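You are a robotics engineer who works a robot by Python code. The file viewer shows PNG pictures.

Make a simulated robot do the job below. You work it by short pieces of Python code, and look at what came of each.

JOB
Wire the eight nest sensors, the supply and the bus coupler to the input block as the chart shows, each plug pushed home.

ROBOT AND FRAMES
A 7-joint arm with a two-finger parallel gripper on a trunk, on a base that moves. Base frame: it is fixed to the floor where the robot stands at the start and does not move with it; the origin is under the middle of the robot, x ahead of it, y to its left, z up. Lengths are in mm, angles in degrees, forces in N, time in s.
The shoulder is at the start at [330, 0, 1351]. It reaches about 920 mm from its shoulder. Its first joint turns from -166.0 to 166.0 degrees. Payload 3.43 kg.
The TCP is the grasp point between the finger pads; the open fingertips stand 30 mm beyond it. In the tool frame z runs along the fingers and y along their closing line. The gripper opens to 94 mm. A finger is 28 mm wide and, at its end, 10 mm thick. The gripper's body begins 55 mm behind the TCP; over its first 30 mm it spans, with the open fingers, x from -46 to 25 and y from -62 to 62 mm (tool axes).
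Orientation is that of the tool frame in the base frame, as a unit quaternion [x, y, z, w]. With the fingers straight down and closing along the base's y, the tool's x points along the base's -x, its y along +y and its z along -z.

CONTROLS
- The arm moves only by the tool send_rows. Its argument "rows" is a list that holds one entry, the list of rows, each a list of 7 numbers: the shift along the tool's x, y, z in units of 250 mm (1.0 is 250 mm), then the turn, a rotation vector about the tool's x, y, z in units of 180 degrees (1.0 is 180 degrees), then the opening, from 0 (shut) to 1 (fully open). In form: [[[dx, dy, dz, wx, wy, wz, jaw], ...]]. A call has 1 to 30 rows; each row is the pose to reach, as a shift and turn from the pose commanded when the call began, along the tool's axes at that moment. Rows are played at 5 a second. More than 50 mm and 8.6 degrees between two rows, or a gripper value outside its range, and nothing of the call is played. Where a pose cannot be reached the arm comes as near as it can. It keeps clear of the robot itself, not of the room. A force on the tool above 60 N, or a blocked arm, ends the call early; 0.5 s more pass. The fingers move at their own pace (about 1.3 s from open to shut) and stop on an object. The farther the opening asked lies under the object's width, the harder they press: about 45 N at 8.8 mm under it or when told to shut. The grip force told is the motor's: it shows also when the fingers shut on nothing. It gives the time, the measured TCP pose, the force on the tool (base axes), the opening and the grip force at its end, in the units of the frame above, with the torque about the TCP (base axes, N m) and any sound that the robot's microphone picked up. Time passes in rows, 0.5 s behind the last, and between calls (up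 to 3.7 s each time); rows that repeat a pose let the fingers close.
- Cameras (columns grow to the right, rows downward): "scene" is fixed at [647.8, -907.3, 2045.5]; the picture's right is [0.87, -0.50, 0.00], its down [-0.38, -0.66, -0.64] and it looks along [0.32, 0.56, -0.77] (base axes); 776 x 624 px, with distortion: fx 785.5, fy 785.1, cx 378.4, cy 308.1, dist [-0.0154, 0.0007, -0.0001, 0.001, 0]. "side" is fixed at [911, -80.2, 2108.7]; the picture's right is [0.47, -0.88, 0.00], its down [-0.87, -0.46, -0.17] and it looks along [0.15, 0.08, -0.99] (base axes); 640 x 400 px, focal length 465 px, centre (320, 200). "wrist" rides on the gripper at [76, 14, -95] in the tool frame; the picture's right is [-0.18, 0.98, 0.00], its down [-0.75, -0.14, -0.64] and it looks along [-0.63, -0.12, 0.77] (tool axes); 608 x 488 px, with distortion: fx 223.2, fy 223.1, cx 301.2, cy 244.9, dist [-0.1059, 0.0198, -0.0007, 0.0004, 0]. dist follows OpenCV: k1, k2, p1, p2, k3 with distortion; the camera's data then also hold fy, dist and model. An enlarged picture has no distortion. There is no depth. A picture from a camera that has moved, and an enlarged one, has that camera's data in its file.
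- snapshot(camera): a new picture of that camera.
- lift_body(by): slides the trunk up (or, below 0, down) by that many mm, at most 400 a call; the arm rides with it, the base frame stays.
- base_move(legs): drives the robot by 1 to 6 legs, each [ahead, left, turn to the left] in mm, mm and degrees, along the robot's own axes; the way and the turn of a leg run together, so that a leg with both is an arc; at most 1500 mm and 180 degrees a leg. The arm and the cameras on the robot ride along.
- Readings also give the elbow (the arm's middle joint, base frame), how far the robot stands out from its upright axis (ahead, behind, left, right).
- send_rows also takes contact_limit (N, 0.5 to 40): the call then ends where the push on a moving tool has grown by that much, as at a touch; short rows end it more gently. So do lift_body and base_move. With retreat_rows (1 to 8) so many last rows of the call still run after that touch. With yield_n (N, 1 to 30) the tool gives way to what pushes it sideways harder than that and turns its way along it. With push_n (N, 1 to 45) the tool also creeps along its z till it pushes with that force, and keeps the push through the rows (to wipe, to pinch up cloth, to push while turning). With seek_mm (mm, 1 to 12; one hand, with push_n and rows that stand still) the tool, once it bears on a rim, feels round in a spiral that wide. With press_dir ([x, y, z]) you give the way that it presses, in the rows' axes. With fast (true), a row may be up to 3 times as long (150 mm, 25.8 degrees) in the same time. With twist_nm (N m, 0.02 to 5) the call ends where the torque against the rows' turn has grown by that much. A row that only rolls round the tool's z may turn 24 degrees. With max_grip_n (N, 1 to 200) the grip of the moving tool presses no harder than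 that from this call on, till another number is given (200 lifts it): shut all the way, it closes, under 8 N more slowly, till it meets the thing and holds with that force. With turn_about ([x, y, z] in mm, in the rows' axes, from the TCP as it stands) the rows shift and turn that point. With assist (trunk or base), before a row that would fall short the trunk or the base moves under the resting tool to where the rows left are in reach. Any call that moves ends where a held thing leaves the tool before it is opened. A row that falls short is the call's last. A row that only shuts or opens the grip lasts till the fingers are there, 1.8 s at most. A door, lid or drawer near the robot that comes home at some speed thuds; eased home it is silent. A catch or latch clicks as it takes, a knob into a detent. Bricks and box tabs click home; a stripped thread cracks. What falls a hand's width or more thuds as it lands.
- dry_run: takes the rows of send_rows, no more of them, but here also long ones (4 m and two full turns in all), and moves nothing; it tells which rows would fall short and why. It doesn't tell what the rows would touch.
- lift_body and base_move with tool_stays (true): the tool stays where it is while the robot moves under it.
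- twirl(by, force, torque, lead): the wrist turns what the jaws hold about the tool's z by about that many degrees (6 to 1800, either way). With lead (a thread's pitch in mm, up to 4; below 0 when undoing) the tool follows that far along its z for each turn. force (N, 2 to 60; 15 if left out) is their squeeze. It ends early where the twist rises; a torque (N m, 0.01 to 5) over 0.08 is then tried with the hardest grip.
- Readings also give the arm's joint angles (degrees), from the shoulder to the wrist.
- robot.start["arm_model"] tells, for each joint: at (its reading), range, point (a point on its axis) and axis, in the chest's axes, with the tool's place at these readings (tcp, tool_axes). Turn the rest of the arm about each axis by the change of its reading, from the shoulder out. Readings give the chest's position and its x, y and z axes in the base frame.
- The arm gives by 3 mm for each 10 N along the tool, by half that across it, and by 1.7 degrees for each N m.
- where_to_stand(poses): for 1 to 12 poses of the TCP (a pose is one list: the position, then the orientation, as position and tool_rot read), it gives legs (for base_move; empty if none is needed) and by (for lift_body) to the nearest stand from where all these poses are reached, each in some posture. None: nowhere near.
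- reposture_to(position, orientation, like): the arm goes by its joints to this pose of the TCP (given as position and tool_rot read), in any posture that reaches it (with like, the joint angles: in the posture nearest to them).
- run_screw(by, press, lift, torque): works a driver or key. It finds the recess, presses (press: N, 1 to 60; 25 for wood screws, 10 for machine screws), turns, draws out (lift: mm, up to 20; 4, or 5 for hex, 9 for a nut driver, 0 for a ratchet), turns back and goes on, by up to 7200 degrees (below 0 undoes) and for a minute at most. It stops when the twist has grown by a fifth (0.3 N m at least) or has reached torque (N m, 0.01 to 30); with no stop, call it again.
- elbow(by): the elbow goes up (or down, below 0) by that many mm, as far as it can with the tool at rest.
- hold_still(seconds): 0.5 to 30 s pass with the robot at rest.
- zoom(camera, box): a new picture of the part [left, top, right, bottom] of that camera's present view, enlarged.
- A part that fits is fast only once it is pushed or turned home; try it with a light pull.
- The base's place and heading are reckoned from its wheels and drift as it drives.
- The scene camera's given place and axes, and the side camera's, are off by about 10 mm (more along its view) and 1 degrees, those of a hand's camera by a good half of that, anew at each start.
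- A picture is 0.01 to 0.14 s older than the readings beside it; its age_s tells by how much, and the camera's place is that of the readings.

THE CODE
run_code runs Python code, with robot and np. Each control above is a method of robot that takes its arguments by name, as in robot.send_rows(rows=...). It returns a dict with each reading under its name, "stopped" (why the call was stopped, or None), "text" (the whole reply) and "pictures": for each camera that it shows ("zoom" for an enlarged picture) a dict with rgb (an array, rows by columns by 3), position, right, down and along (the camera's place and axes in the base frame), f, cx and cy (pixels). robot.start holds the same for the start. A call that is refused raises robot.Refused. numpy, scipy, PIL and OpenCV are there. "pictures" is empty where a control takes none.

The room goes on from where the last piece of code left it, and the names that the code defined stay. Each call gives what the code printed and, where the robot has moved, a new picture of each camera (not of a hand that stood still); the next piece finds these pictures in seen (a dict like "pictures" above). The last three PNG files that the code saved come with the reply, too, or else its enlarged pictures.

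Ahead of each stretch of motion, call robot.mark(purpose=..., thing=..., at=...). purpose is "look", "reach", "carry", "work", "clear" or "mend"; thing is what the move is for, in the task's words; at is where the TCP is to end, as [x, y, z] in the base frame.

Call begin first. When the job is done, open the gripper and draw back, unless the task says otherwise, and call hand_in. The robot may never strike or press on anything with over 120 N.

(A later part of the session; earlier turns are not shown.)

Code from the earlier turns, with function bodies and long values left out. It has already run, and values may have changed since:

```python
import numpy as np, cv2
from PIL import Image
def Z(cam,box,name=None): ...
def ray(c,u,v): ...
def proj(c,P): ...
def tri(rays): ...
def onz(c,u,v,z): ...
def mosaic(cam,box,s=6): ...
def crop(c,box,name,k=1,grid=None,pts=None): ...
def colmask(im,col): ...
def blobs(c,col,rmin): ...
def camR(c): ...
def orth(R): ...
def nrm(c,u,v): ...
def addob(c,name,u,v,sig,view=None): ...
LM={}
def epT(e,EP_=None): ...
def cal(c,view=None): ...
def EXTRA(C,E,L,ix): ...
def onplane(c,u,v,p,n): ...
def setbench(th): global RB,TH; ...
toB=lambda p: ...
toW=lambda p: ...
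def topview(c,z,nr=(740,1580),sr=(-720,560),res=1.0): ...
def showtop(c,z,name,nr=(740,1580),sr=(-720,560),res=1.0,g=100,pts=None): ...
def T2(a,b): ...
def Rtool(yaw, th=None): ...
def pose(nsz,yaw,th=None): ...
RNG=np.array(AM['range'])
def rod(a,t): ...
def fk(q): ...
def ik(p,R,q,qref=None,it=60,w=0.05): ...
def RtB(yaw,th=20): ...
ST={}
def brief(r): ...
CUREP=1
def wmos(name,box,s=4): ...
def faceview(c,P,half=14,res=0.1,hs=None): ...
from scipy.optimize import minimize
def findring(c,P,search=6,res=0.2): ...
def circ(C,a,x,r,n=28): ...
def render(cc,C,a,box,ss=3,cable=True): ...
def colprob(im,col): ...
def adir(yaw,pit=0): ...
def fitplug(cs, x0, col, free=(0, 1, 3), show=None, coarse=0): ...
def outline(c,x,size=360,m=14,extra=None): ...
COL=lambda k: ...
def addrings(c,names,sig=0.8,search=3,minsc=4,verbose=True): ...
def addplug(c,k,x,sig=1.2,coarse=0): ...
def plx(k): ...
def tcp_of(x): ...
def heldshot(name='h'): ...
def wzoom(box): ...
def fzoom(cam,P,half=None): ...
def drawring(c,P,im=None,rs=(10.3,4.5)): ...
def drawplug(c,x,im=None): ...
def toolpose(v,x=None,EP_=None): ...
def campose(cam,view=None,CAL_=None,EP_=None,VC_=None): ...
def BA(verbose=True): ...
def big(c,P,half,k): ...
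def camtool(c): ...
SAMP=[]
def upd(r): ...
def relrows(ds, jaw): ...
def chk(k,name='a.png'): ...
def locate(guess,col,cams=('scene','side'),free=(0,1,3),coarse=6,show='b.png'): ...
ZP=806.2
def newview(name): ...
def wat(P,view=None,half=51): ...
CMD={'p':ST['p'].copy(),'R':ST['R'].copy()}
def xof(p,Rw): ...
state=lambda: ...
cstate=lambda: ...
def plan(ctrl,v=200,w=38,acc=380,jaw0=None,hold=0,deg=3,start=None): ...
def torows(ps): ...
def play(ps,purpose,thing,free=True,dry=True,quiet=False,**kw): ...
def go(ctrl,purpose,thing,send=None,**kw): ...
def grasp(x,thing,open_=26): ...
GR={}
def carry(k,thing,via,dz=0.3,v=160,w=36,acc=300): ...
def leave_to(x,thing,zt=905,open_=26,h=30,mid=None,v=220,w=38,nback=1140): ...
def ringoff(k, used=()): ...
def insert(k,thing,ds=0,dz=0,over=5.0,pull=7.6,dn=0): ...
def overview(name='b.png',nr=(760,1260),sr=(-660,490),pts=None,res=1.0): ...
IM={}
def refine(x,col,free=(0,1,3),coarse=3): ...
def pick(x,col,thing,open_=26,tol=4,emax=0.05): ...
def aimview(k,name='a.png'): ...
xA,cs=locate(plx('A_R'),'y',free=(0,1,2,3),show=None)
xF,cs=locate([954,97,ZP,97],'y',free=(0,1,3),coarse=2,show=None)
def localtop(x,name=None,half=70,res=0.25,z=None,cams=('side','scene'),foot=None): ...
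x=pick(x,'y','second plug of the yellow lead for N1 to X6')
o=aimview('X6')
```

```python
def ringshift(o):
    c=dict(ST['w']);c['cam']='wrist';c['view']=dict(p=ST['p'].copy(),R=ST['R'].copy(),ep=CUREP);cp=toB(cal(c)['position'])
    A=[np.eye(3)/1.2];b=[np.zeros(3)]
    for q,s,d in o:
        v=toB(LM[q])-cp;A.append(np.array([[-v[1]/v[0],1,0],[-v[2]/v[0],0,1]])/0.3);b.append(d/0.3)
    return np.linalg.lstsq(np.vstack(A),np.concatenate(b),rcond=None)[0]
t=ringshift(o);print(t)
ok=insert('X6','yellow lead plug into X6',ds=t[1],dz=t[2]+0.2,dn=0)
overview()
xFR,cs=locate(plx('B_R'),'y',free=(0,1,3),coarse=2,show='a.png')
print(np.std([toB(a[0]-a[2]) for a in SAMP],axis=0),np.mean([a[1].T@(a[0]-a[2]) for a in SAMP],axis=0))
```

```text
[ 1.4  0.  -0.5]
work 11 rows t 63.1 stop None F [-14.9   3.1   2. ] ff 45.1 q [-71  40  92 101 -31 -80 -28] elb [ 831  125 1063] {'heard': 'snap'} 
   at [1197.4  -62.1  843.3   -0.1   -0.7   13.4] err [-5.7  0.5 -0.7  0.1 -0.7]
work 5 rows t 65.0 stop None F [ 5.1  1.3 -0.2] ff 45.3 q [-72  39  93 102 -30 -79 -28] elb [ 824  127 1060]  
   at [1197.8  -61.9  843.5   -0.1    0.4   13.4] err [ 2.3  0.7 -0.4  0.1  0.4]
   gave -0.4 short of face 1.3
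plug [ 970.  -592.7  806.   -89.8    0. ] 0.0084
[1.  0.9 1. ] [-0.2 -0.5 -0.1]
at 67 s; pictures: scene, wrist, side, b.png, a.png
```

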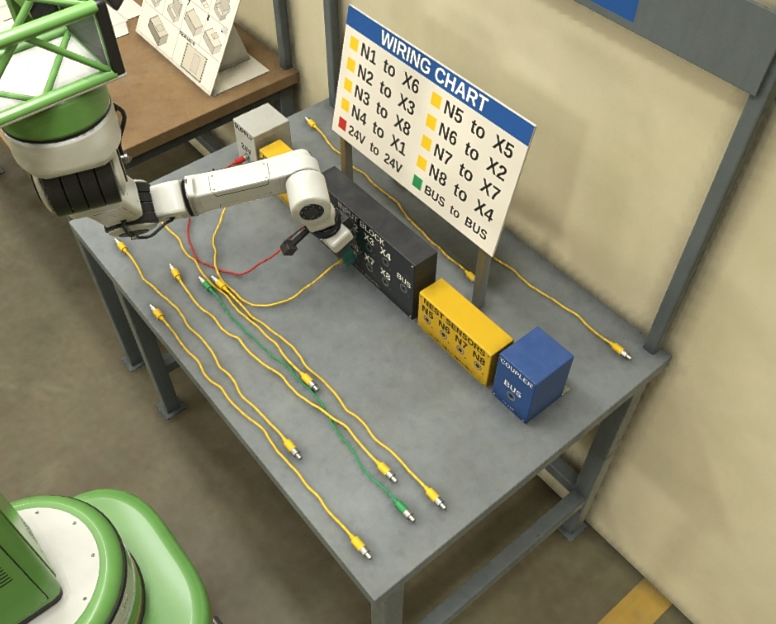

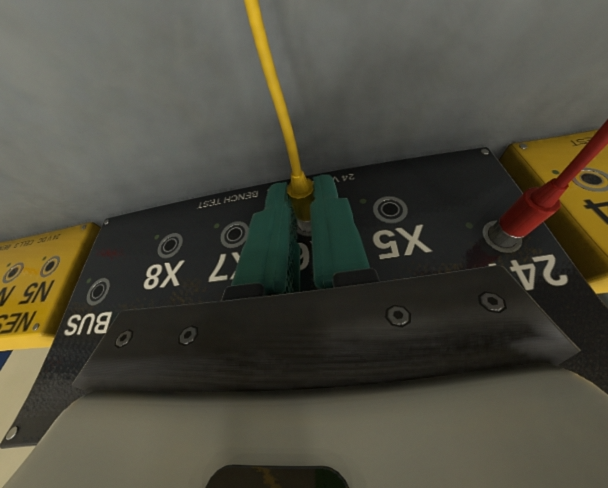

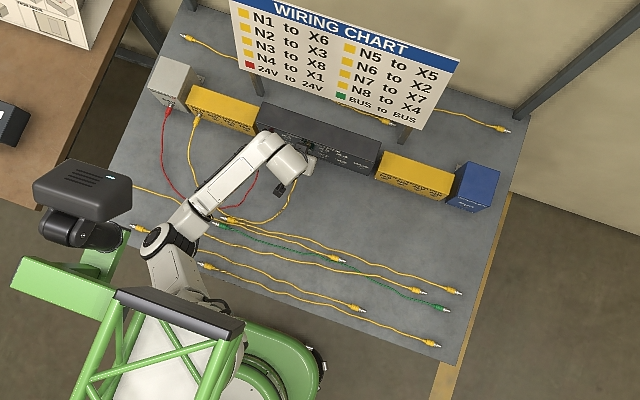

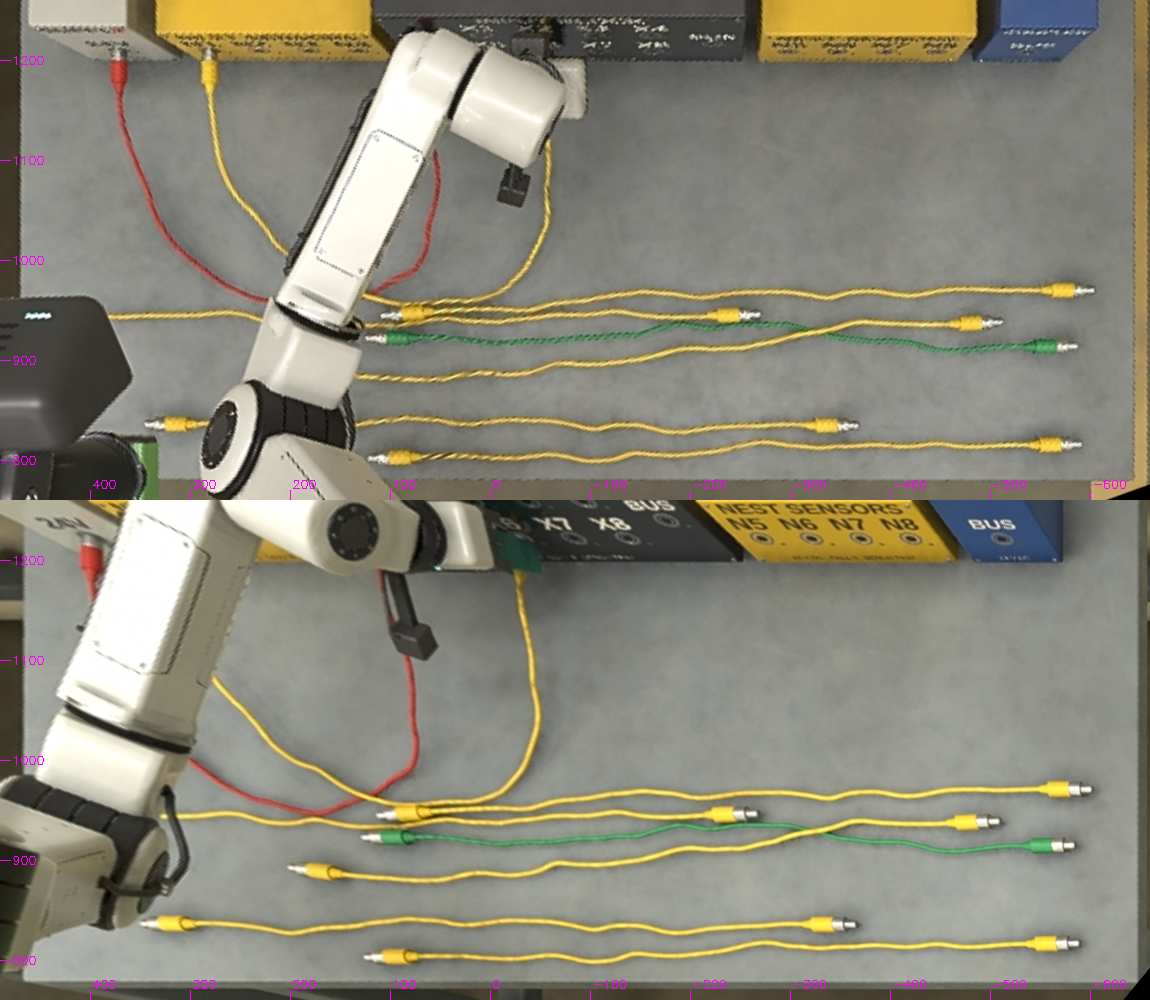

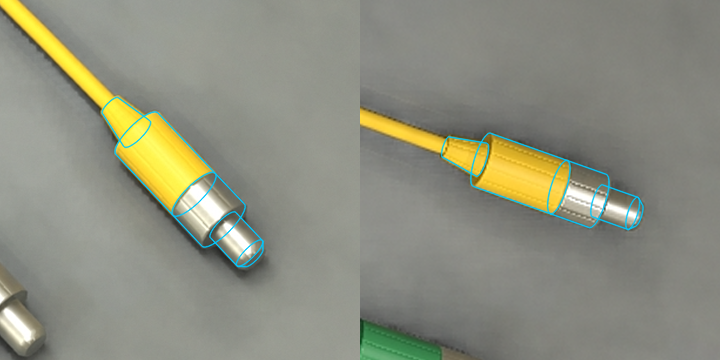

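```python
def dragsim(Y,far,a=250,L=605):
    far=np.array(far[:2],float)
    for y in Y:
        rear=y[:3]-42*toB(adir(y[3],y[4]));h=max(rear[2]-ZP,0);hang=np.sqrt(h*h+2*a*h)
        D=a*np.arccosh(1+h/a)+L-hang if hang<L else np.sqrt(max(L*L-h*h,0))*0.9
        v=rear[:2]-far;d=np.linalg.norm(v)
        if d>D: far+=v*(d-D)/d
    return far
x=xFR.copy();x[2]=ZP
via=[[x[0],x[1],900,x[3],0],[985,-690,1130,-88,20],[1020,-700,1170,-75,20],[1090,-500,1000,-25,5],[1115,-392,870,-2,0]]
b=toB(LM['N7']);ps,Y=plan([v_+[0] for v_ in via]+[[b[0]-45,b[1],b[2],0,0,0],[b[0]-20,b[1],b[2],0,0,0]],v=210,w=38,acc=330,jaw0=0,start=tcp_of(x))
print(len(ps),Y[:,2].max(),Y[:,1].min(),[dragsim(Y,[948,55],a) for a in (100,250,600)])
print(robot.dry_run(rows=[torows([tcp_of(x+[0,0,60,0,0])+(26,),tcp_of(x)+(26,)]+ps[1::2])])['text'])
for a in SAMP[-8:]: print(toB(a[0]-a[2]),end=' ')
```

```text
28 1144.5875038494128 -687.7915384809326 [array([ 963.4, -242. ]), array([ 960.6, -190.6]), array([ 960.8, -187.6])]
every row is in reach
[ 0.9 -1.2  0.2] [-0.5 -0.   0.1] [ 0.5 -1.6 -0.3] [ 1.5  0.7 -2.2] [-0.5 -1.6  0.8] [0.  0.1 1.6] [ 2.1 -2.6  0.6] [-1.  -1.5 -0.7]
at 67 s; pictures: scene, wrist, side
```

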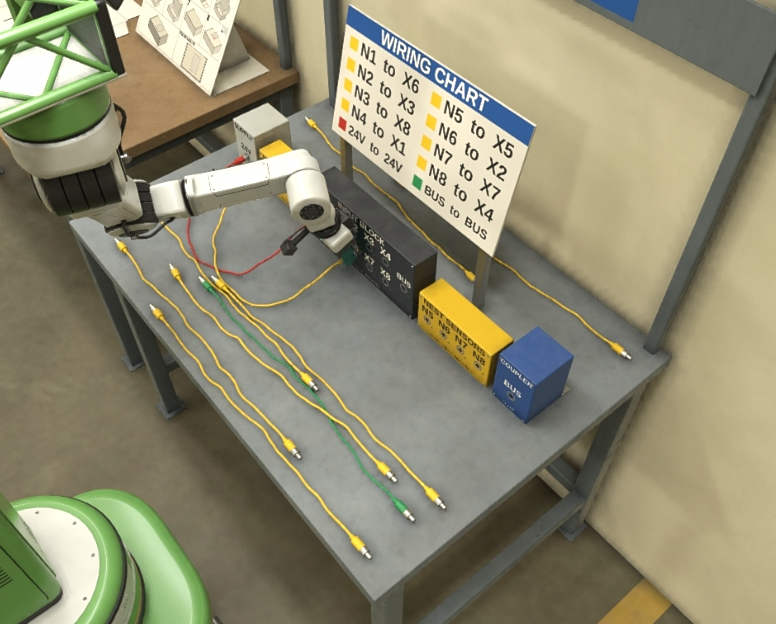

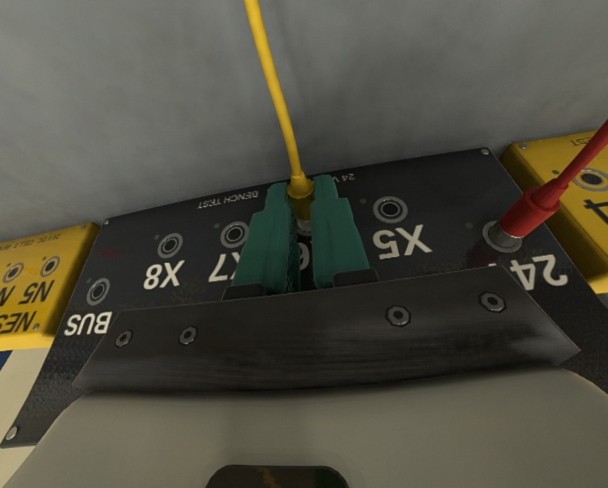

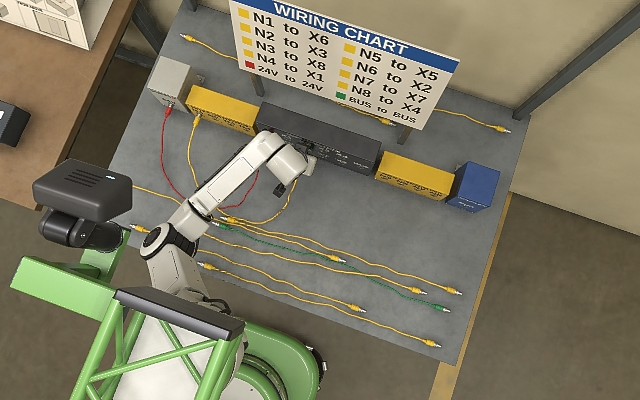

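```python
def play(ps,purpose,thing,free=True,dry=True,gain=0.4,**kw):
    rows=torows(ps)
    if len(rows)>30: raise Exception('too many rows %d'%len(rows))
    if dry:
        d=robot.dry_run(rows=[rows])
        if 'every row is in reach' not in d['text']: raise Exception(d['text'])
    robot.mark(purpose=purpose,thing=thing,at=[round(float(x),1) for x in ps[-1][0]])
    r=upd(robot.send_rows(rows=[rows],**kw));aim=xof(*ps[-1][:2]);err=(state()-aim)[:5];m=state()
    if r['stopped']: CMD.update(p=ST['p'].copy(),R=ST['R'].copy())
    else:
        a=(gain if np.linalg.norm(err[:3])<3.5 else 0.85) if free else 0
        CMD.update(p=(1-a)*ps[-1][0]+a*ST['p'],R=orth((1-a)*ps[-1][1]+a*ST['R']))
        if free: ST['p'],ST['R']=CMD['p'].copy(),CMD['R'].copy()
    ex={k:v for k,v in r.items() if k not in('stopped','text','time_s','position','tool_rot','force','ft_torque','width','finger_force','joint angles','elbow','trunk travel left (down, up)','robot x, y, heading','stands out','chest position','chest axes','pictures','mean force',"joints allow a turn about the tool's z of")}
    print(purpose,len(rows),'rows t',r['time_s'],'stop',r['stopped'],'F',toB(r.get('mean force',r['force'])),'q',np.round(r['joint angles']).astype(int),'elb',toB(r['elbow']).astype(int),ex or '','\n   at',m,'err',err)
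    return r
def grasp(x,thing,open_=26):
    s=cstate();ctrl=[[x[0],x[1],x[2]+0.55*(s[2]-x[2]),x[3],x[4],open_],[x[0],x[1],x[2],x[3],x[4],open_]]
    ps,Y=plan(ctrl,v=120,acc=200,hold=1,jaw0=open_);ps.append((ps[-1][0],ps[-1][1],0))
    r=play(ps,'reach',thing,gain=0.25);GR['z']=state()[2]-x[2];return r
via=[[x[0],x[1],880,x[3],0],[1100,-640,1060,-72,15],[1160,-700,1160,-62,20],[1115,-520,1010,-25,5],[1115,-392,870,-2,0]]
ps,Y=plan([v_+[0] for v_ in via]+[[b[0]-45,b[1],b[2],0,0,0],[b[0]-20,b[1],b[2],0,0,0]],v=210,w=38,acc=340,jaw0=0,start=tcp_of(x))
print(len(ps),Y[:,2].max(),Y[:,1].min(),[dragsim(Y,[948,55],a) for a in (100,250,600)])
assert len(ps)<=29
r=leave_to(x,'right plug of the yellow lead for N7 to X7',zt=915,mid=[[1070,-340,930,-45,0,26]],nback=1130)
x=pick(x,'y','right plug of the yellow lead for N7 to X7')
via[0][:2]=x[:2]
r=carry('N7','yellow lead plug to N7',via,dz=0.3,v=210,w=38,acc=340)
o=aimview('N7');t=ringshift(o);print(t)
```

```text
26 1119.592600629079 -668.1257201878186 [array([ 997.9, -225.1]), array([ 989.2, -178. ]), array([ 990.8, -176. ])]
reach 22 rows t 73.0 stop None F [-0.1  0.2  0.2] q [ 11  42  76  78 -43 -70   8] elb [ 962 -163 1080]  
   at [ 968.2 -593.1  834.3  -89.7    0.1   26.3] err [-1.8 -0.4 -1.9  0.1  0.1]
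refined [ 970.5 -592.8  806.2  -90.2    0. ] moved [ 0.5 -0.2  0.  -0.4] cost 0.0145
reach 7 rows t 75.2 stop None F [-0.1 -0.   0.3] q [ 12  41  76  73 -43 -66  11] elb [ 954 -163 1075]  
   at [ 970.7 -593.1  806.4  -89.7    0.1   13.4] err [ 0.2 -1.   0.4  0.3  0.1]
carry 27 rows t 80.7 stop None F [-0.3 -0.3  0.4] q [ -8  37  68  85 -17 -89 -60] elb [ 956  -80 1063]  
   at [1179.9 -391.5  845.3    0.     0.2   13.1] err [1.4 0.5 1.  0.  0.2]
rings [('N6', 11.1, array([-0.5, -0.5])), ('N5', 12.4, array([-0.7, -0.5]))] grasp dz 0.1
[ 0.2 -0.5 -0.6]
at 81 s; pictures: scene, wrist, side, a.png
```

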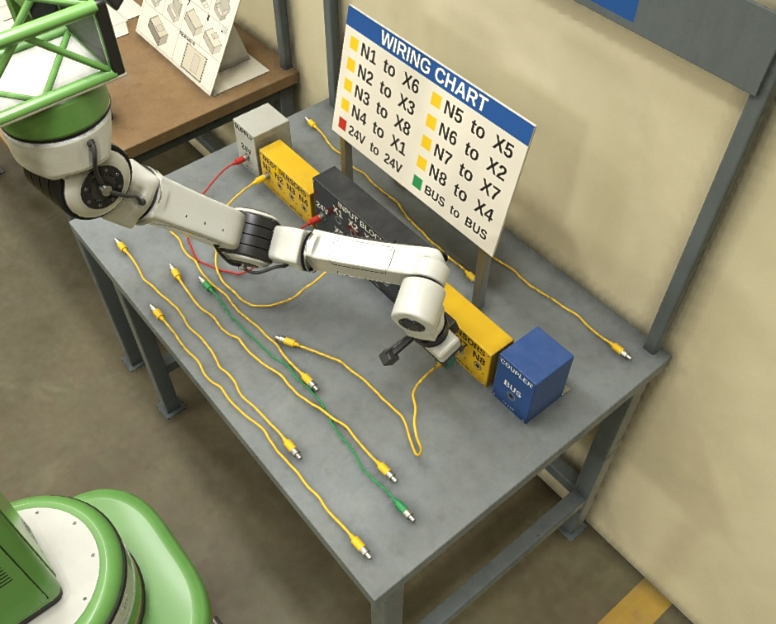

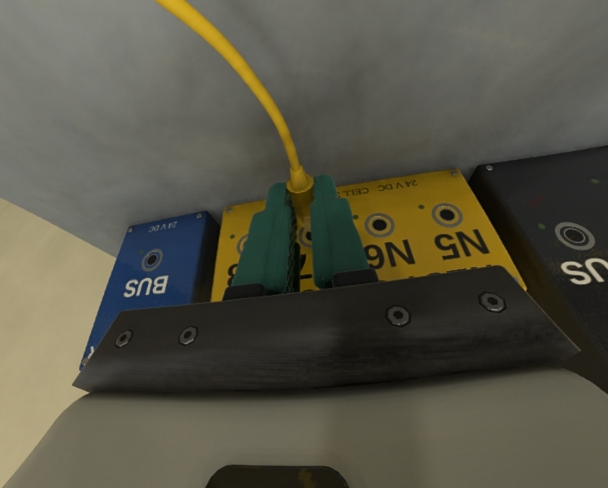

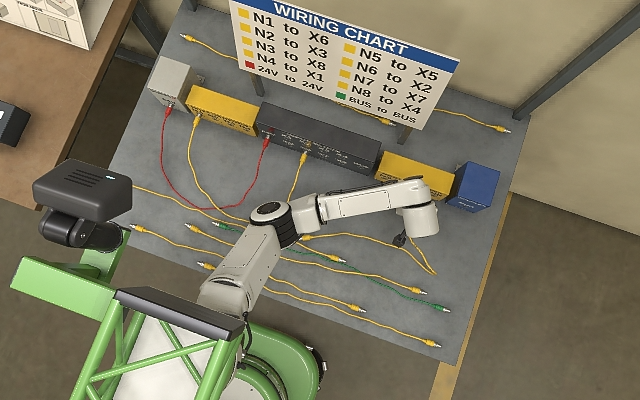

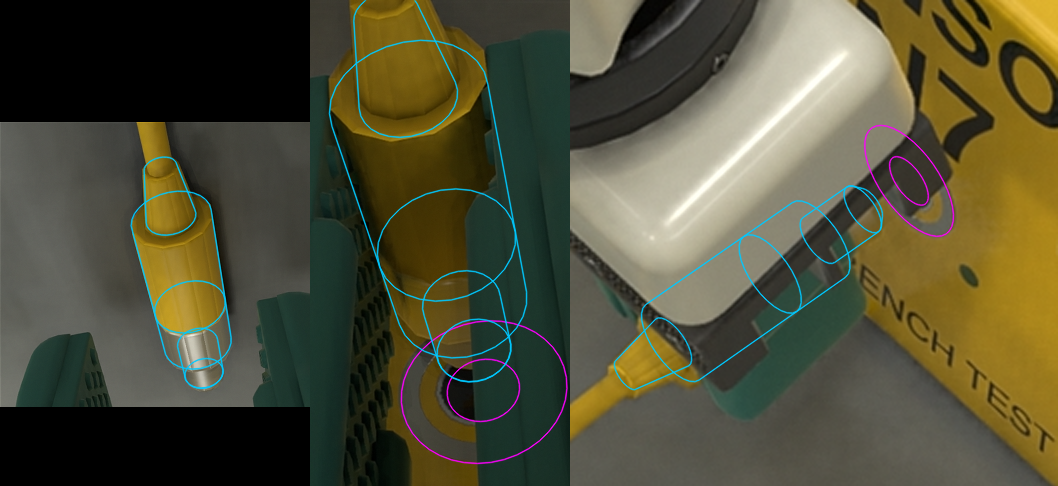

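```python
H2=wzoom([255,160,357,242]);H2b=wzoom([255,170,357,252]);cS=fzoom('scene',LM['N7']-35*adir(0));cb=big(cS,toW(state()[:3])-20*adir(0),130,3)
def fingermask(im):
    f=im.astype(int);return cv2.dilate(((f[...,1]>f[...,0]*1.15+4)).astype(np.uint8),np.ones((5,5),np.uint8))>0
def fitheld(views,x0,col,free=(0,2,4)):
    x0=np.array(x0[:5],float);free=list(free);D=[]
    for c,xr in views:
        cc=cal(c);C=toW(x0[:3]);a=adir(*x0[3:5])
        uv=proj(cc,np.r_[circ(C,a,-45,6.5),circ(C,a,-35,10.5),circ(C,a,xr,10.5)]);h,w=c['rgb'].shape[:2]
        roi=np.zeros((h,w),np.uint8);cv2.fillConvexPoly(roi,cv2.convexHull(uv.astype(np.int32)),1);roi[fingermask(c['rgb'])]=0
        if 'mask' in c: roi[c['mask']]=0
        ys,xs=np.nonzero(roi);bx=[xs.min(),ys.min(),xs.max()+1,ys.max()+1]
        sl=np.s_[bx[1]:bx[3],bx[0]:bx[2]];D.append((cc,bx,colprob(c['rgb'],col)[sl],roi[sl].astype(np.float32)))
    def cost(v):
        x=x0.copy();x[free]+=v;return sum((((render(cc,toW(x[:3]),adir(*x[3:5]),bx,ss=2)-pr)**2)*roi).sum()/roi.sum() for cc,bx,pr,roi in D)
    s=minimize(cost,np.zeros(len(free)),method='Nelder-Mead',options=dict(initial_simplex=np.r_[np.zeros((1,len(free))),np.diag(np.array([1.5,1.5,1.5,4,4])[free])],xatol=0.03,fatol=1e-6,maxfev=400))
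    x0[free]+=s.x;return x0,s.fun
xs=state()[:5]
for dn,dz,dp in((0,-2.2,3),):
    xt=xs+[dn,0,dz+1,0,dp]
Image.fromarray(np.hstack([H2['rgb'][:,150:450],drawplug(H2,xt)[:,150:450]])).save('a.png')
Image.fromarray(np.hstack([cb['rgb'][200:700,:640],drawplug(cb,xt)[200:700,:640]])).save('b.png')
```

```text
at 81 s; pictures: a.png, b.png
```

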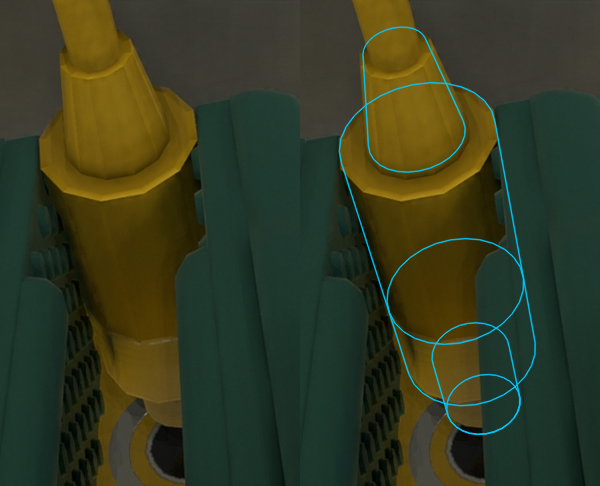

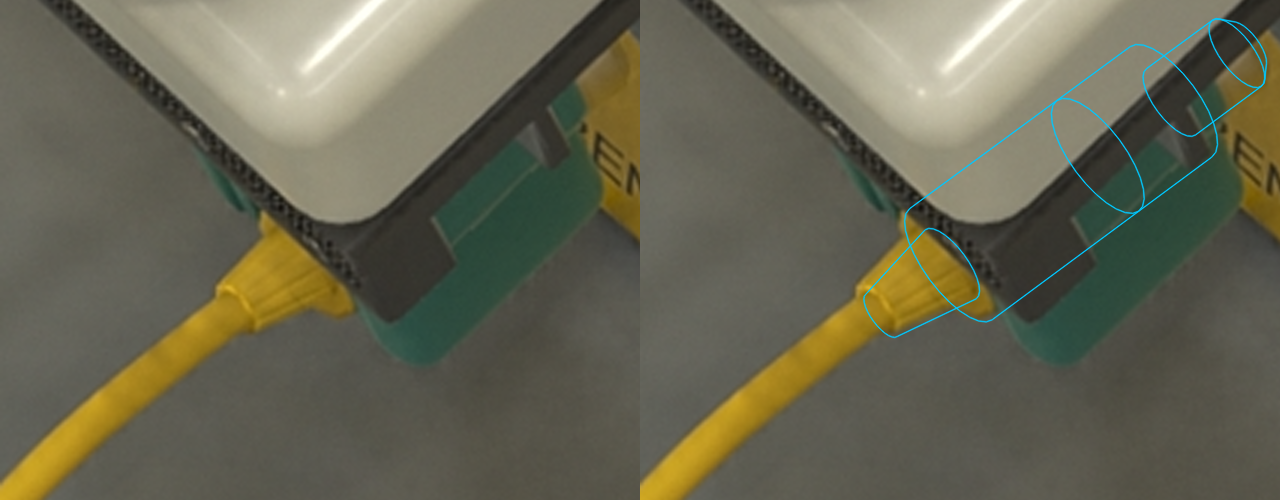

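```python
for fr in ((0,2),(0,2,4)):
    xt,e=fitheld([(H2,-31),(cS,-33)],xs+[-1,0,-1.5,0,0],'y',free=fr);print(xt-xs,e)
xt=xs+[-1.3,0,-1.5,0,0.5]
Image.fromarray(np.hstack([drawplug(H2,xt)[:,150:450],drawplug(cb,xt)[200:686,:640]])).save('a.png')
```

```text
[-1.   0.  -1.5  0.   0. ] 0.12909558415412903
[-2.   0.   2.5  0.   5.9] 0.11781448870897293
at 81 s; pictures: a.png
```

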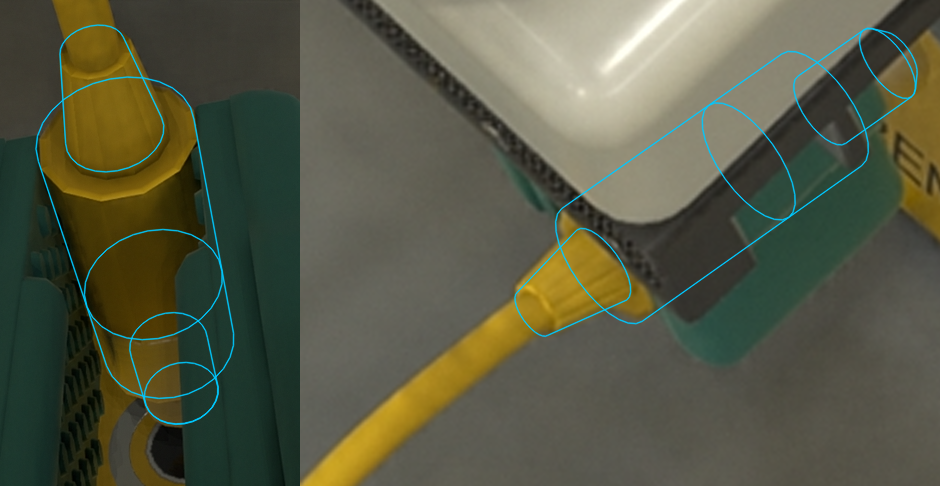

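```python
ok=insert('N7','yellow lead plug into N7',ds=-0.5,dz=1.2,dn=0.5)
overview()
Sn=robot.snapshot(camera='scene')['pictures']['scene'];Sn['cam']='scene'
g=toB(onz(cal(Sn),279,339,ZP));print(g)
xF,cs=locate([g[0],g[1],ZP,110],'y',cams=('scene',),coarse=4,show='a.png')
```

```text
work 11 rows t 83.2 stop None F [-12.3   4.1   4.9] q [ -6  39  66  81 -19 -88 -58] elb [ 966  -88 1072] {'heard': 'snap'} 
   at [1198.9 -392.3  846.1    0.2   -0.5   13.1] err [-5.2  0.3  0.9  0.2 -0.5]
work 5 rows t 84.3 stop None F [1.2 1.2 2.3] q [ -7  38  66  82 -18 -87 -58] elb [ 961  -86 1071]  
   at [1198.3 -392.7  846.3    0.3    0.4   13.1] err [ 1.8 -0.1  1.1  0.3  0.4]
   gave 0.6 short of face 0.8
[ 958.5 -123.2  806.2]
plug [ 967.5 -120.9  806.2  111.8    0. ] 0.0111
at 84 s; pictures: scene, wrist, side, b.png, a.png
```

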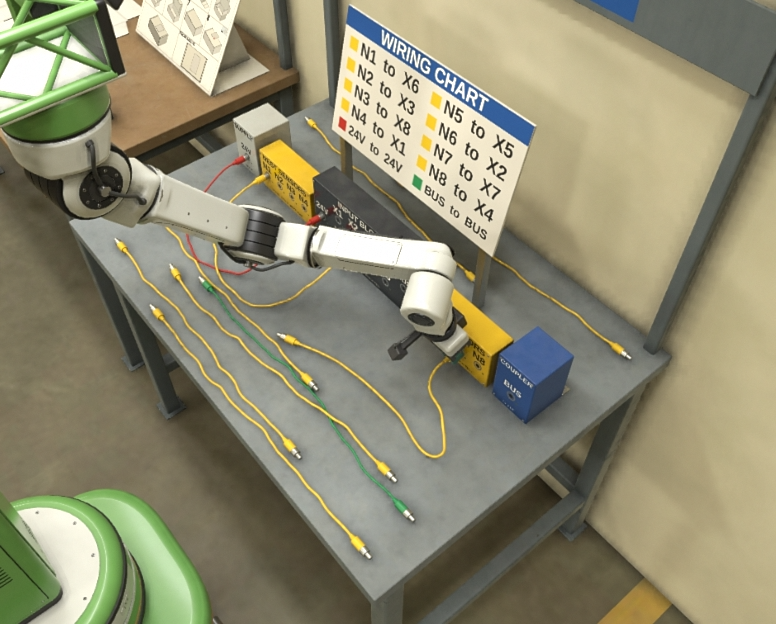

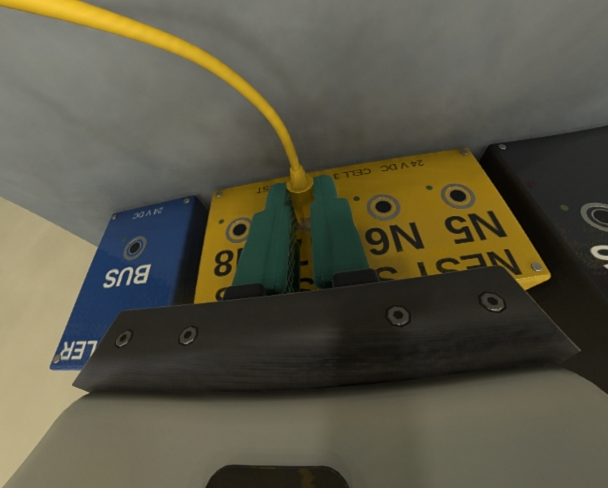

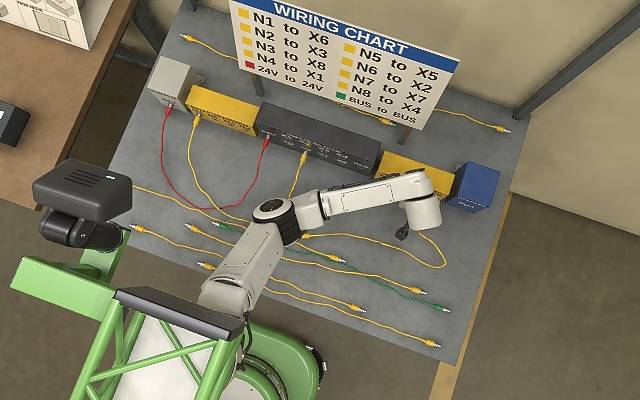

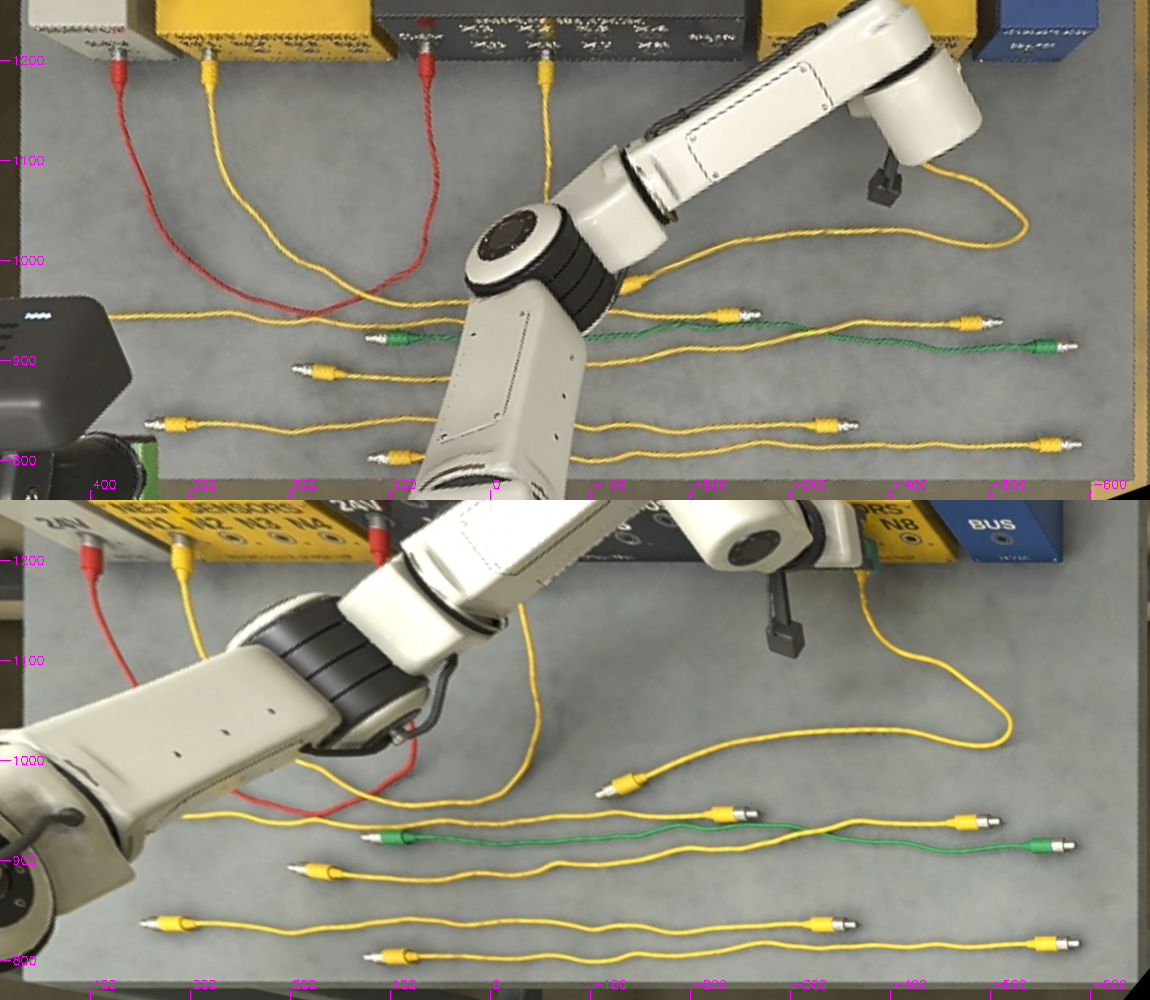

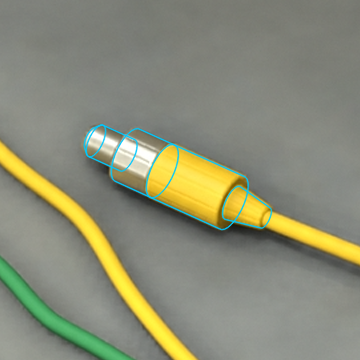

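```python
def pick(x,col,thing,open_=26,tol=4,emax=0.05,dyaw=None,dz=-0.8):
    x2,e=refine(x,col)
    if e>emax or np.abs(x2[:2]-x[:2]).max()>tol or abs(x2[3]-x[3])>6:
        Image.fromarray(IM['pre']).save('a.png');raise Exception('check the fit')
    x2[3]=(x2[3]+x[3])/2;a=toB(adir(x2[3]));x2[:3]-=0.8*a;x2[2]+=dz
    r=grasp(x2,thing,open_)
    if not 12<r['width']<15: raise Exception('grip width %s'%r['width'])
    IM['g']=wzoom([255,170,357,252])['rgb'][:,170:430]
    return x2
def aimview(k,name='a.png'):
    H2=wzoom([255,170,357,252]);cb=big(fzoom('scene',LM[k]),LM[k]-20*adir(0),122,2)
    ims=[drawplug(H2,state(),drawring(H2,LM[k]))[:,170:430],drawplug(cb,state(),drawring(cb,LM[k]))[:486,40:440]]
    for q in('g','pre'):
        if q in IM: ims=[IM.pop(q)]+ims
    Image.fromarray(np.hstack(ims)).save(name);o=ringoff(k);t=ringshift(o) if o else np.zeros(3);print('rings',o,'shift',t);return t
x=xF.copy()
r=leave_to(x,'second plug of the yellow lead for N7 to X7',zt=910,mid=[[1060,-250,930,55,0,26]],nback=1135,open_=24)
x=pick(x,'y','second plug of the yellow lead for N7 to X7',open_=24)
r=carry('X7','yellow lead plug to X7',[[x[0],x[1],850,x[3]],[1045,-125,875,65],[1110,-114,858,5]],dz=0.3)
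t=aimview('X7')
```

```text
Traceback (most recent call last):
  File "code42", line 18, in <module>
    r=leave_to(x,'second plug of the yellow lead for N7 to X7',zt=910,mid=[[1060,-250,930,55,0,26]],nback=1135,open_=24)
  File "code30", line 58, in leave_to
    ps,Y=plan(ctrl,v=v,w=w,jaw0=27);return play([(CMD['p'],CMD['R'],27)]+ps,'reach',thing)
                                           ~~~~^^^^^^^^^^^^^^^^^^^^^^^^^^^^^^^^^^^^^^^^^^^
  File "code38", line 7, in play
    if 'every row is in reach' not in d['text']: raise Exception(d['text'])
                                                 ^^^^^^^^^^^^^^^^^^^^^^^^^^
Exception: would fall short: row 17, 18, 19 (row 17: joint 6, 7 at its end (1 is at the shoulder); short by 11.0 mm and 4.0 degrees; another posture of the arm reaches the last pose; with assist the robot looks for a place from which the rows are in reach)
at 84 s; pictures: scene, wrist, side
```

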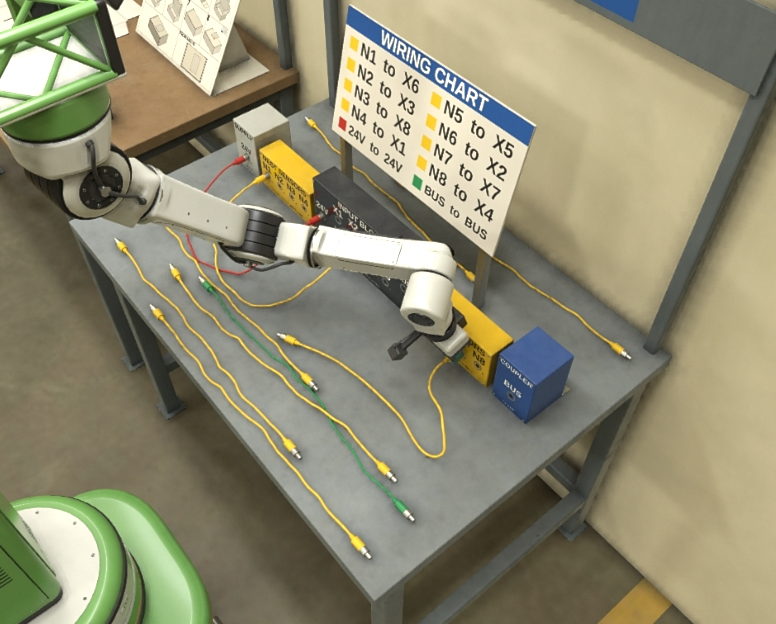

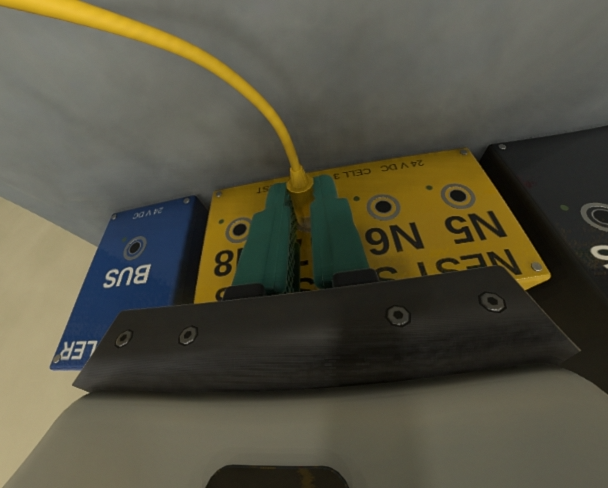

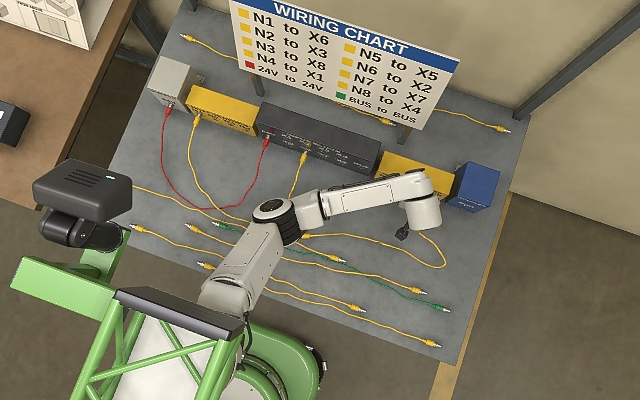

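```python
def chest():
    r=ST['r'];return np.array(r['chest position']),np.array(r['chest axes']).T
def ikx(x,q,qref=None,dz=0,cp=None,**kw):
    p,R=tcp_of(np.array(x,float));c,A=cp or chest();return ik(A.T@(p-c-[0,0,dz]),A.T@R,q,qref,**kw)
def margin(q): return np.minimum(q-RNG[:,0],RNG[:,1]-q)
def scan(x,dz=0,q0=None,cp=None,step=6):
    global RNG
    keep=RNG.copy();RNG=keep+[-40,40];RNG[3]=[-5,170]
    q=ikx(x,q0 if q0 is not None else ST['r']['joint angles'],dz=dz,cp=cp,it=100)[0];out=[]
    c,A=cp or chest()
    for sg in(-1,1):
        qq=q.copy();last=None
        for i in range(14):
            pp,RR,pts,ax=fk(qq);J=np.r_[np.cross(ax,pp-pts).T/300,ax.T];nv=np.linalg.svd(J)[2][-1]
            nv=nv*(np.sign(nv@last) if last is not None else sg*np.sign(nv[2]));last=nv
            qq,e,pts=ikx(x,qq+nv*step*2,dz=dz,cp=cp);out.append((sg*(i+1),qq.copy(),e,toB(A@pts[3]+c+[0,0,dz])))
    RNG=keep;return sorted(out,key=lambda o:o[0])
for h,dz in ((0,0),(30,0),(30,60)):
    print('h',h,'dz',dz)
    for i,q,e,el in scan(xF+[0,0,h,0,0],dz,q0=[-40,35,90,110,-10,-105,-160])[::3]: print('  ',np.round(q),round(margin(q).min()),round(e,1),np.round(el))
```

```text
h 0 dz 0
   [-175.   10.  187.  118.   20. -118. -116.] -40 0.0 [692. -85. 979.]
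   [-156.    9.  170.  117.   17. -119. -119.] -23 0.0 [700. -67. 979.]
   [-129.   10.  147.  116.   11. -120. -125.] -5 0.0 [713. -44. 980.]
   [-103.   13.  126.  115.    4. -121. -133.] -6 0.0 [734. -13. 985.]
   [ -79.   22.  112.  112.  -10. -119. -147.] -4 0.0 [ 777.   35. 1002.]
   [ -57.   41.  111.  107.  -35. -109. -171.] 1 0.0 [ 876.   94. 1063.]
   [ -43.   57.  119.  104.  -52.  -94. -187.] -15 0.0 [ 962.   99. 1134.]
   [ -28.   72.  131.  102.  -67.  -75. -199.] -27 0.0 [1036.   57. 1215.]
   [ -12.   85.  146.  102.  -80.  -55. -206.] -34 0.0 [1081.  -25. 1286.]
   [   5.   93.  164.  101.  -94.  -34. -208.] -36 0.0 [1088. -125. 1332.]
h 30 dz 0
   [-175.    9.  187.  122.   21. -123. -114.] -40 0.0 [698. -85. 978.]
   [-152.    8.  167.  122.   17. -124. -118.] -20 0.0 [707. -67. 978.]
   [-126.    9.  143.  121.   12. -125. -123.] -10 0.0 [719. -45. 980.]
   [-100.   13.  122.  119.    4. -126. -131.] -11 0.0 [739. -14. 985.]
   [ -77.   22.  108.  116.  -11. -125. -146.] -10 0.0 [ 782.   35. 1003.]
   [ -57.   42.  109.  111.  -36. -114. -172.] 0 0.0 [ 878.   97. 1065.]
   [ -44.   58.  117.  108.  -53.  -98. -188.] -16 0.0 [ 962.  106. 1141.]
   [ -30.   74.  128.  107.  -68.  -79. -199.] -27 0.0 [1036.   69. 1227.]
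   [ -15.   88.  143.  106.  -80.  -58. -206.] -34 0.0 [1081.  -10. 1305.]
   [   2.   96.  161.  106.  -93.  -37. -208.] -36 0.0 [1090. -110. 1357.]
h 30 dz 60
   [-175.   10.  187.  113.   19. -113. -118.] -40 0.0 [ 689.  -85. 1039.]
   [-158.   10.  173.  112.   16. -114. -121.] -26 0.0 [ 697.  -69. 1039.]
   [-132.   10.  150.  111.   11. -115. -126.] -3 0.0 [ 710.  -44. 1040.]
   [-105.   13.  128.  110.    4. -116. -134.] -1 0.0 [ 730.  -13. 1044.]
   [ -80.   22.  114.  107.   -9. -114. -147.] 1 0.0 [ 773.   33. 1061.]
   [ -56.   41.  113.  102.  -34. -105. -171.] 1 0.0 [ 875.   89. 1119.]
   [ -41.   56.  122.   99.  -51.  -90. -187.] -15 0.0 [ 962.   90. 1187.]
   [ -26.   70.  134.   98.  -66.  -72. -198.] -26 0.0 [1036.   45. 1262.]
   [ -10.   82.  149.   97.  -80.  -52. -205.] -33 0.0 [1079.  -39. 1327.]
   [   7.   89.  166.   97.  -95.  -31. -207.] -35 0.0 [1085. -137. 1367.]
at 84 s; pictures: none, as the robot has not moved
```

```python
def skew(x,yaw):
    y=np.array(x,float);y[:3]+=23*(toB(adir(yaw))-toB(adir(x[3])));y[3]=yaw;return y
def leave_path(x,zt=905,open_=26,h=30,mid=None,v=220,w=38,nback=1140,z2=None,dyaw=0):
    s=cstate();yw0=s[3]
    ctrl=[[s[0]-5,s[1],s[2]+22,yw0,0,27],[nback,s[1],max(zt,s[2]+50),yw0,0,27]]
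    ctrl+=mid if mid is not None else [[min(nback,(nback+x[0])/2),(s[1]+x[1])/2,max(zt,s[2]+40),(yw0+x[3])/2,0,open_]]
    ctrl+=[[x[0],x[1],z2 or zt,x[3]+dyaw,x[4],open_],[x[0],x[1],x[2]+h,x[3],x[4],open_]]
    ps,Y=plan(ctrl,v=v,w=w,jaw0=27);return [(CMD['p'],CMD['R'],27)]+ps
def leave_to(x,thing,**kw): return play(leave_path(x,**kw),'reach',thing)
for yw in (104,100,96):
    y=skew(xF,yw);ps=leave_path(y,zt=895,mid=[[1060,-240,890,50,0,26]],nback=1135,h=18,z2=860,dyaw=-6)
    print(yw,len(ps),robot.dry_run(rows=[torows(ps+[tcp_of(y)+(26,)])])['text'],max(round(margin(q).min()) for i,q,e,el in scan(y+[0,0,18,0,0],0,q0=[-40,35,90,110,-10,-105,-160],step=3)))
```

```text
104 20 every row is in reach 4
100 19 every row is in reach 6
96 19 every row is in reach 7
at 84 s; pictures: scene, wrist, side
```

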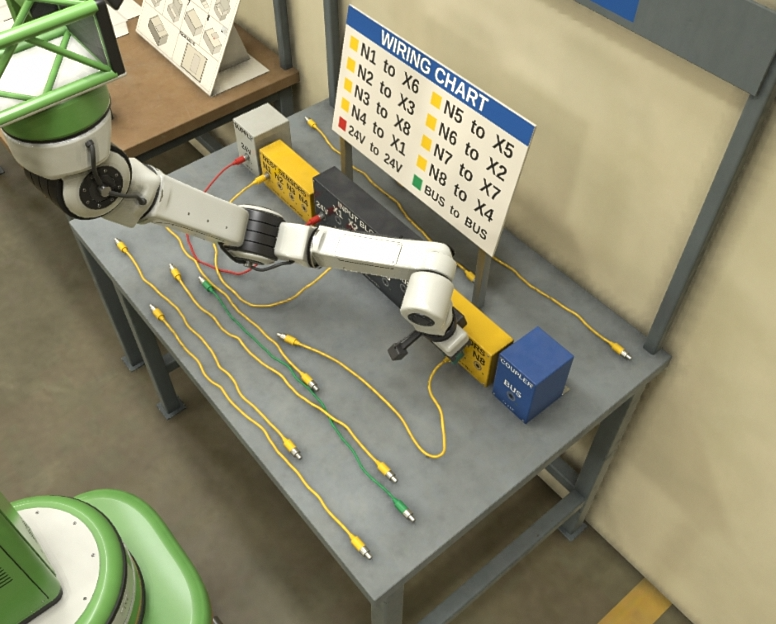

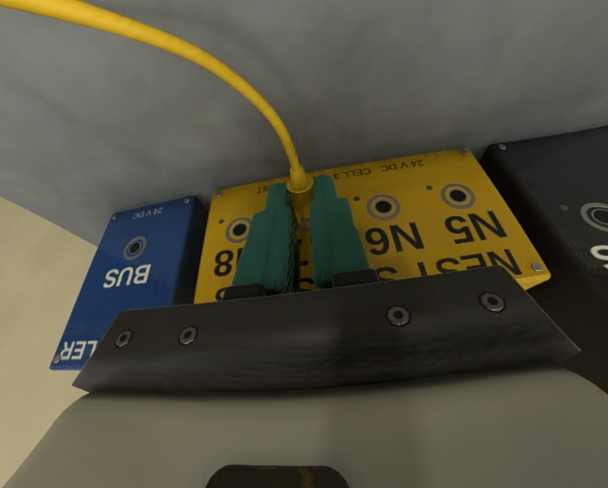

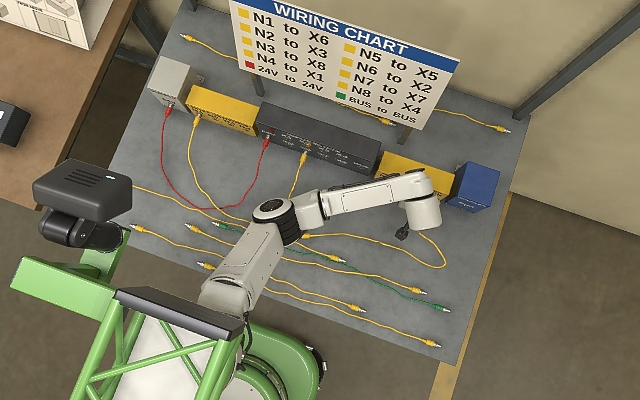

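```python
def pick(x,col,thing,open_=26,tol=4,emax=0.05,yaw=None,dz=-0.8):
    x2,e=refine(x,col)
    if e>emax or np.abs(x2[:2]-x[:2]).max()>tol or abs(x2[3]-x[3])>6:
        Image.fromarray(IM['pre']).save('a.png');raise Exception('check the fit')
    x2[3]=(x2[3]+x[3])/2
    if yaw is not None:x2=skew(x2,yaw)
    a=toB(adir(x2[3]));x2[:3]-=0.8*a;x2[2]+=dz
    r=grasp(x2,thing,open_)
    if not 12<r['width']<15: raise Exception('grip width %s'%r['width'])
    IM['g']=wzoom([255,170,357,252])['rgb'][:,170:430]
    return x2
y=skew(xF,103)
r=leave_to(y,'second plug of the yellow lead for N7 to X7',zt=895,mid=[[1060,-240,890,50,0,26]],nback=1135,h=18,z2=860,dyaw=-6)
x=pick(xF,'y','second plug of the yellow lead for N7 to X7',yaw=103)
r=carry('X7','yellow lead plug to X7',[[x[0]+3,x[1],835,x[3]-6],[1045,-125,865,55],[1110,-114,855,4]],dz=0.3)
t=aimview('X7')
```

```text
reach 20 rows t 89.2 stop None F [-0.3  0.   0.4] q [ -58   40  110  111  -32 -113 -163] elb [ 871   93 1057]  
   at [ 970.3 -121.   824.6  103.1   -0.    27.2] err [-0.6 -1.1  0.4  0.1 -0. ]
refined [ 967.1 -121.   806.2  111.7    0. ] moved [-0.4 -0.1  0.  -0.1] cost 0.0179
reach 6 rows t 91.0 stop None F [ 0.4 -0.3  1.1] q [ -57   40  112  109  -31 -110 -163] elb [ 867   95 1056]  
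   at [ 971.6 -121.5  805.6  103.    -0.    13.8] err [ 0.9 -0.8  0.2 -0.  -0. ]
carry 20 rows t 96.0 stop None F [-0.1  0.9 -0.1] q [-45  77 122 102 -46 -56 -77] elb [ 993  147 1248]  
   at [1179.8 -113.1  844.1   -0.3    0.1   13.1] err [ 0.8  0.9 -0.3 -0.3  0.1]
rings [('X5', 21.6, array([-0. , -0.2])), ('BBUS', 15.8, array([0.9, 0.3]))] shift [ 0.5  0.4 -0.2]
at 99 s; pictures: scene, wrist, side, a.png
```

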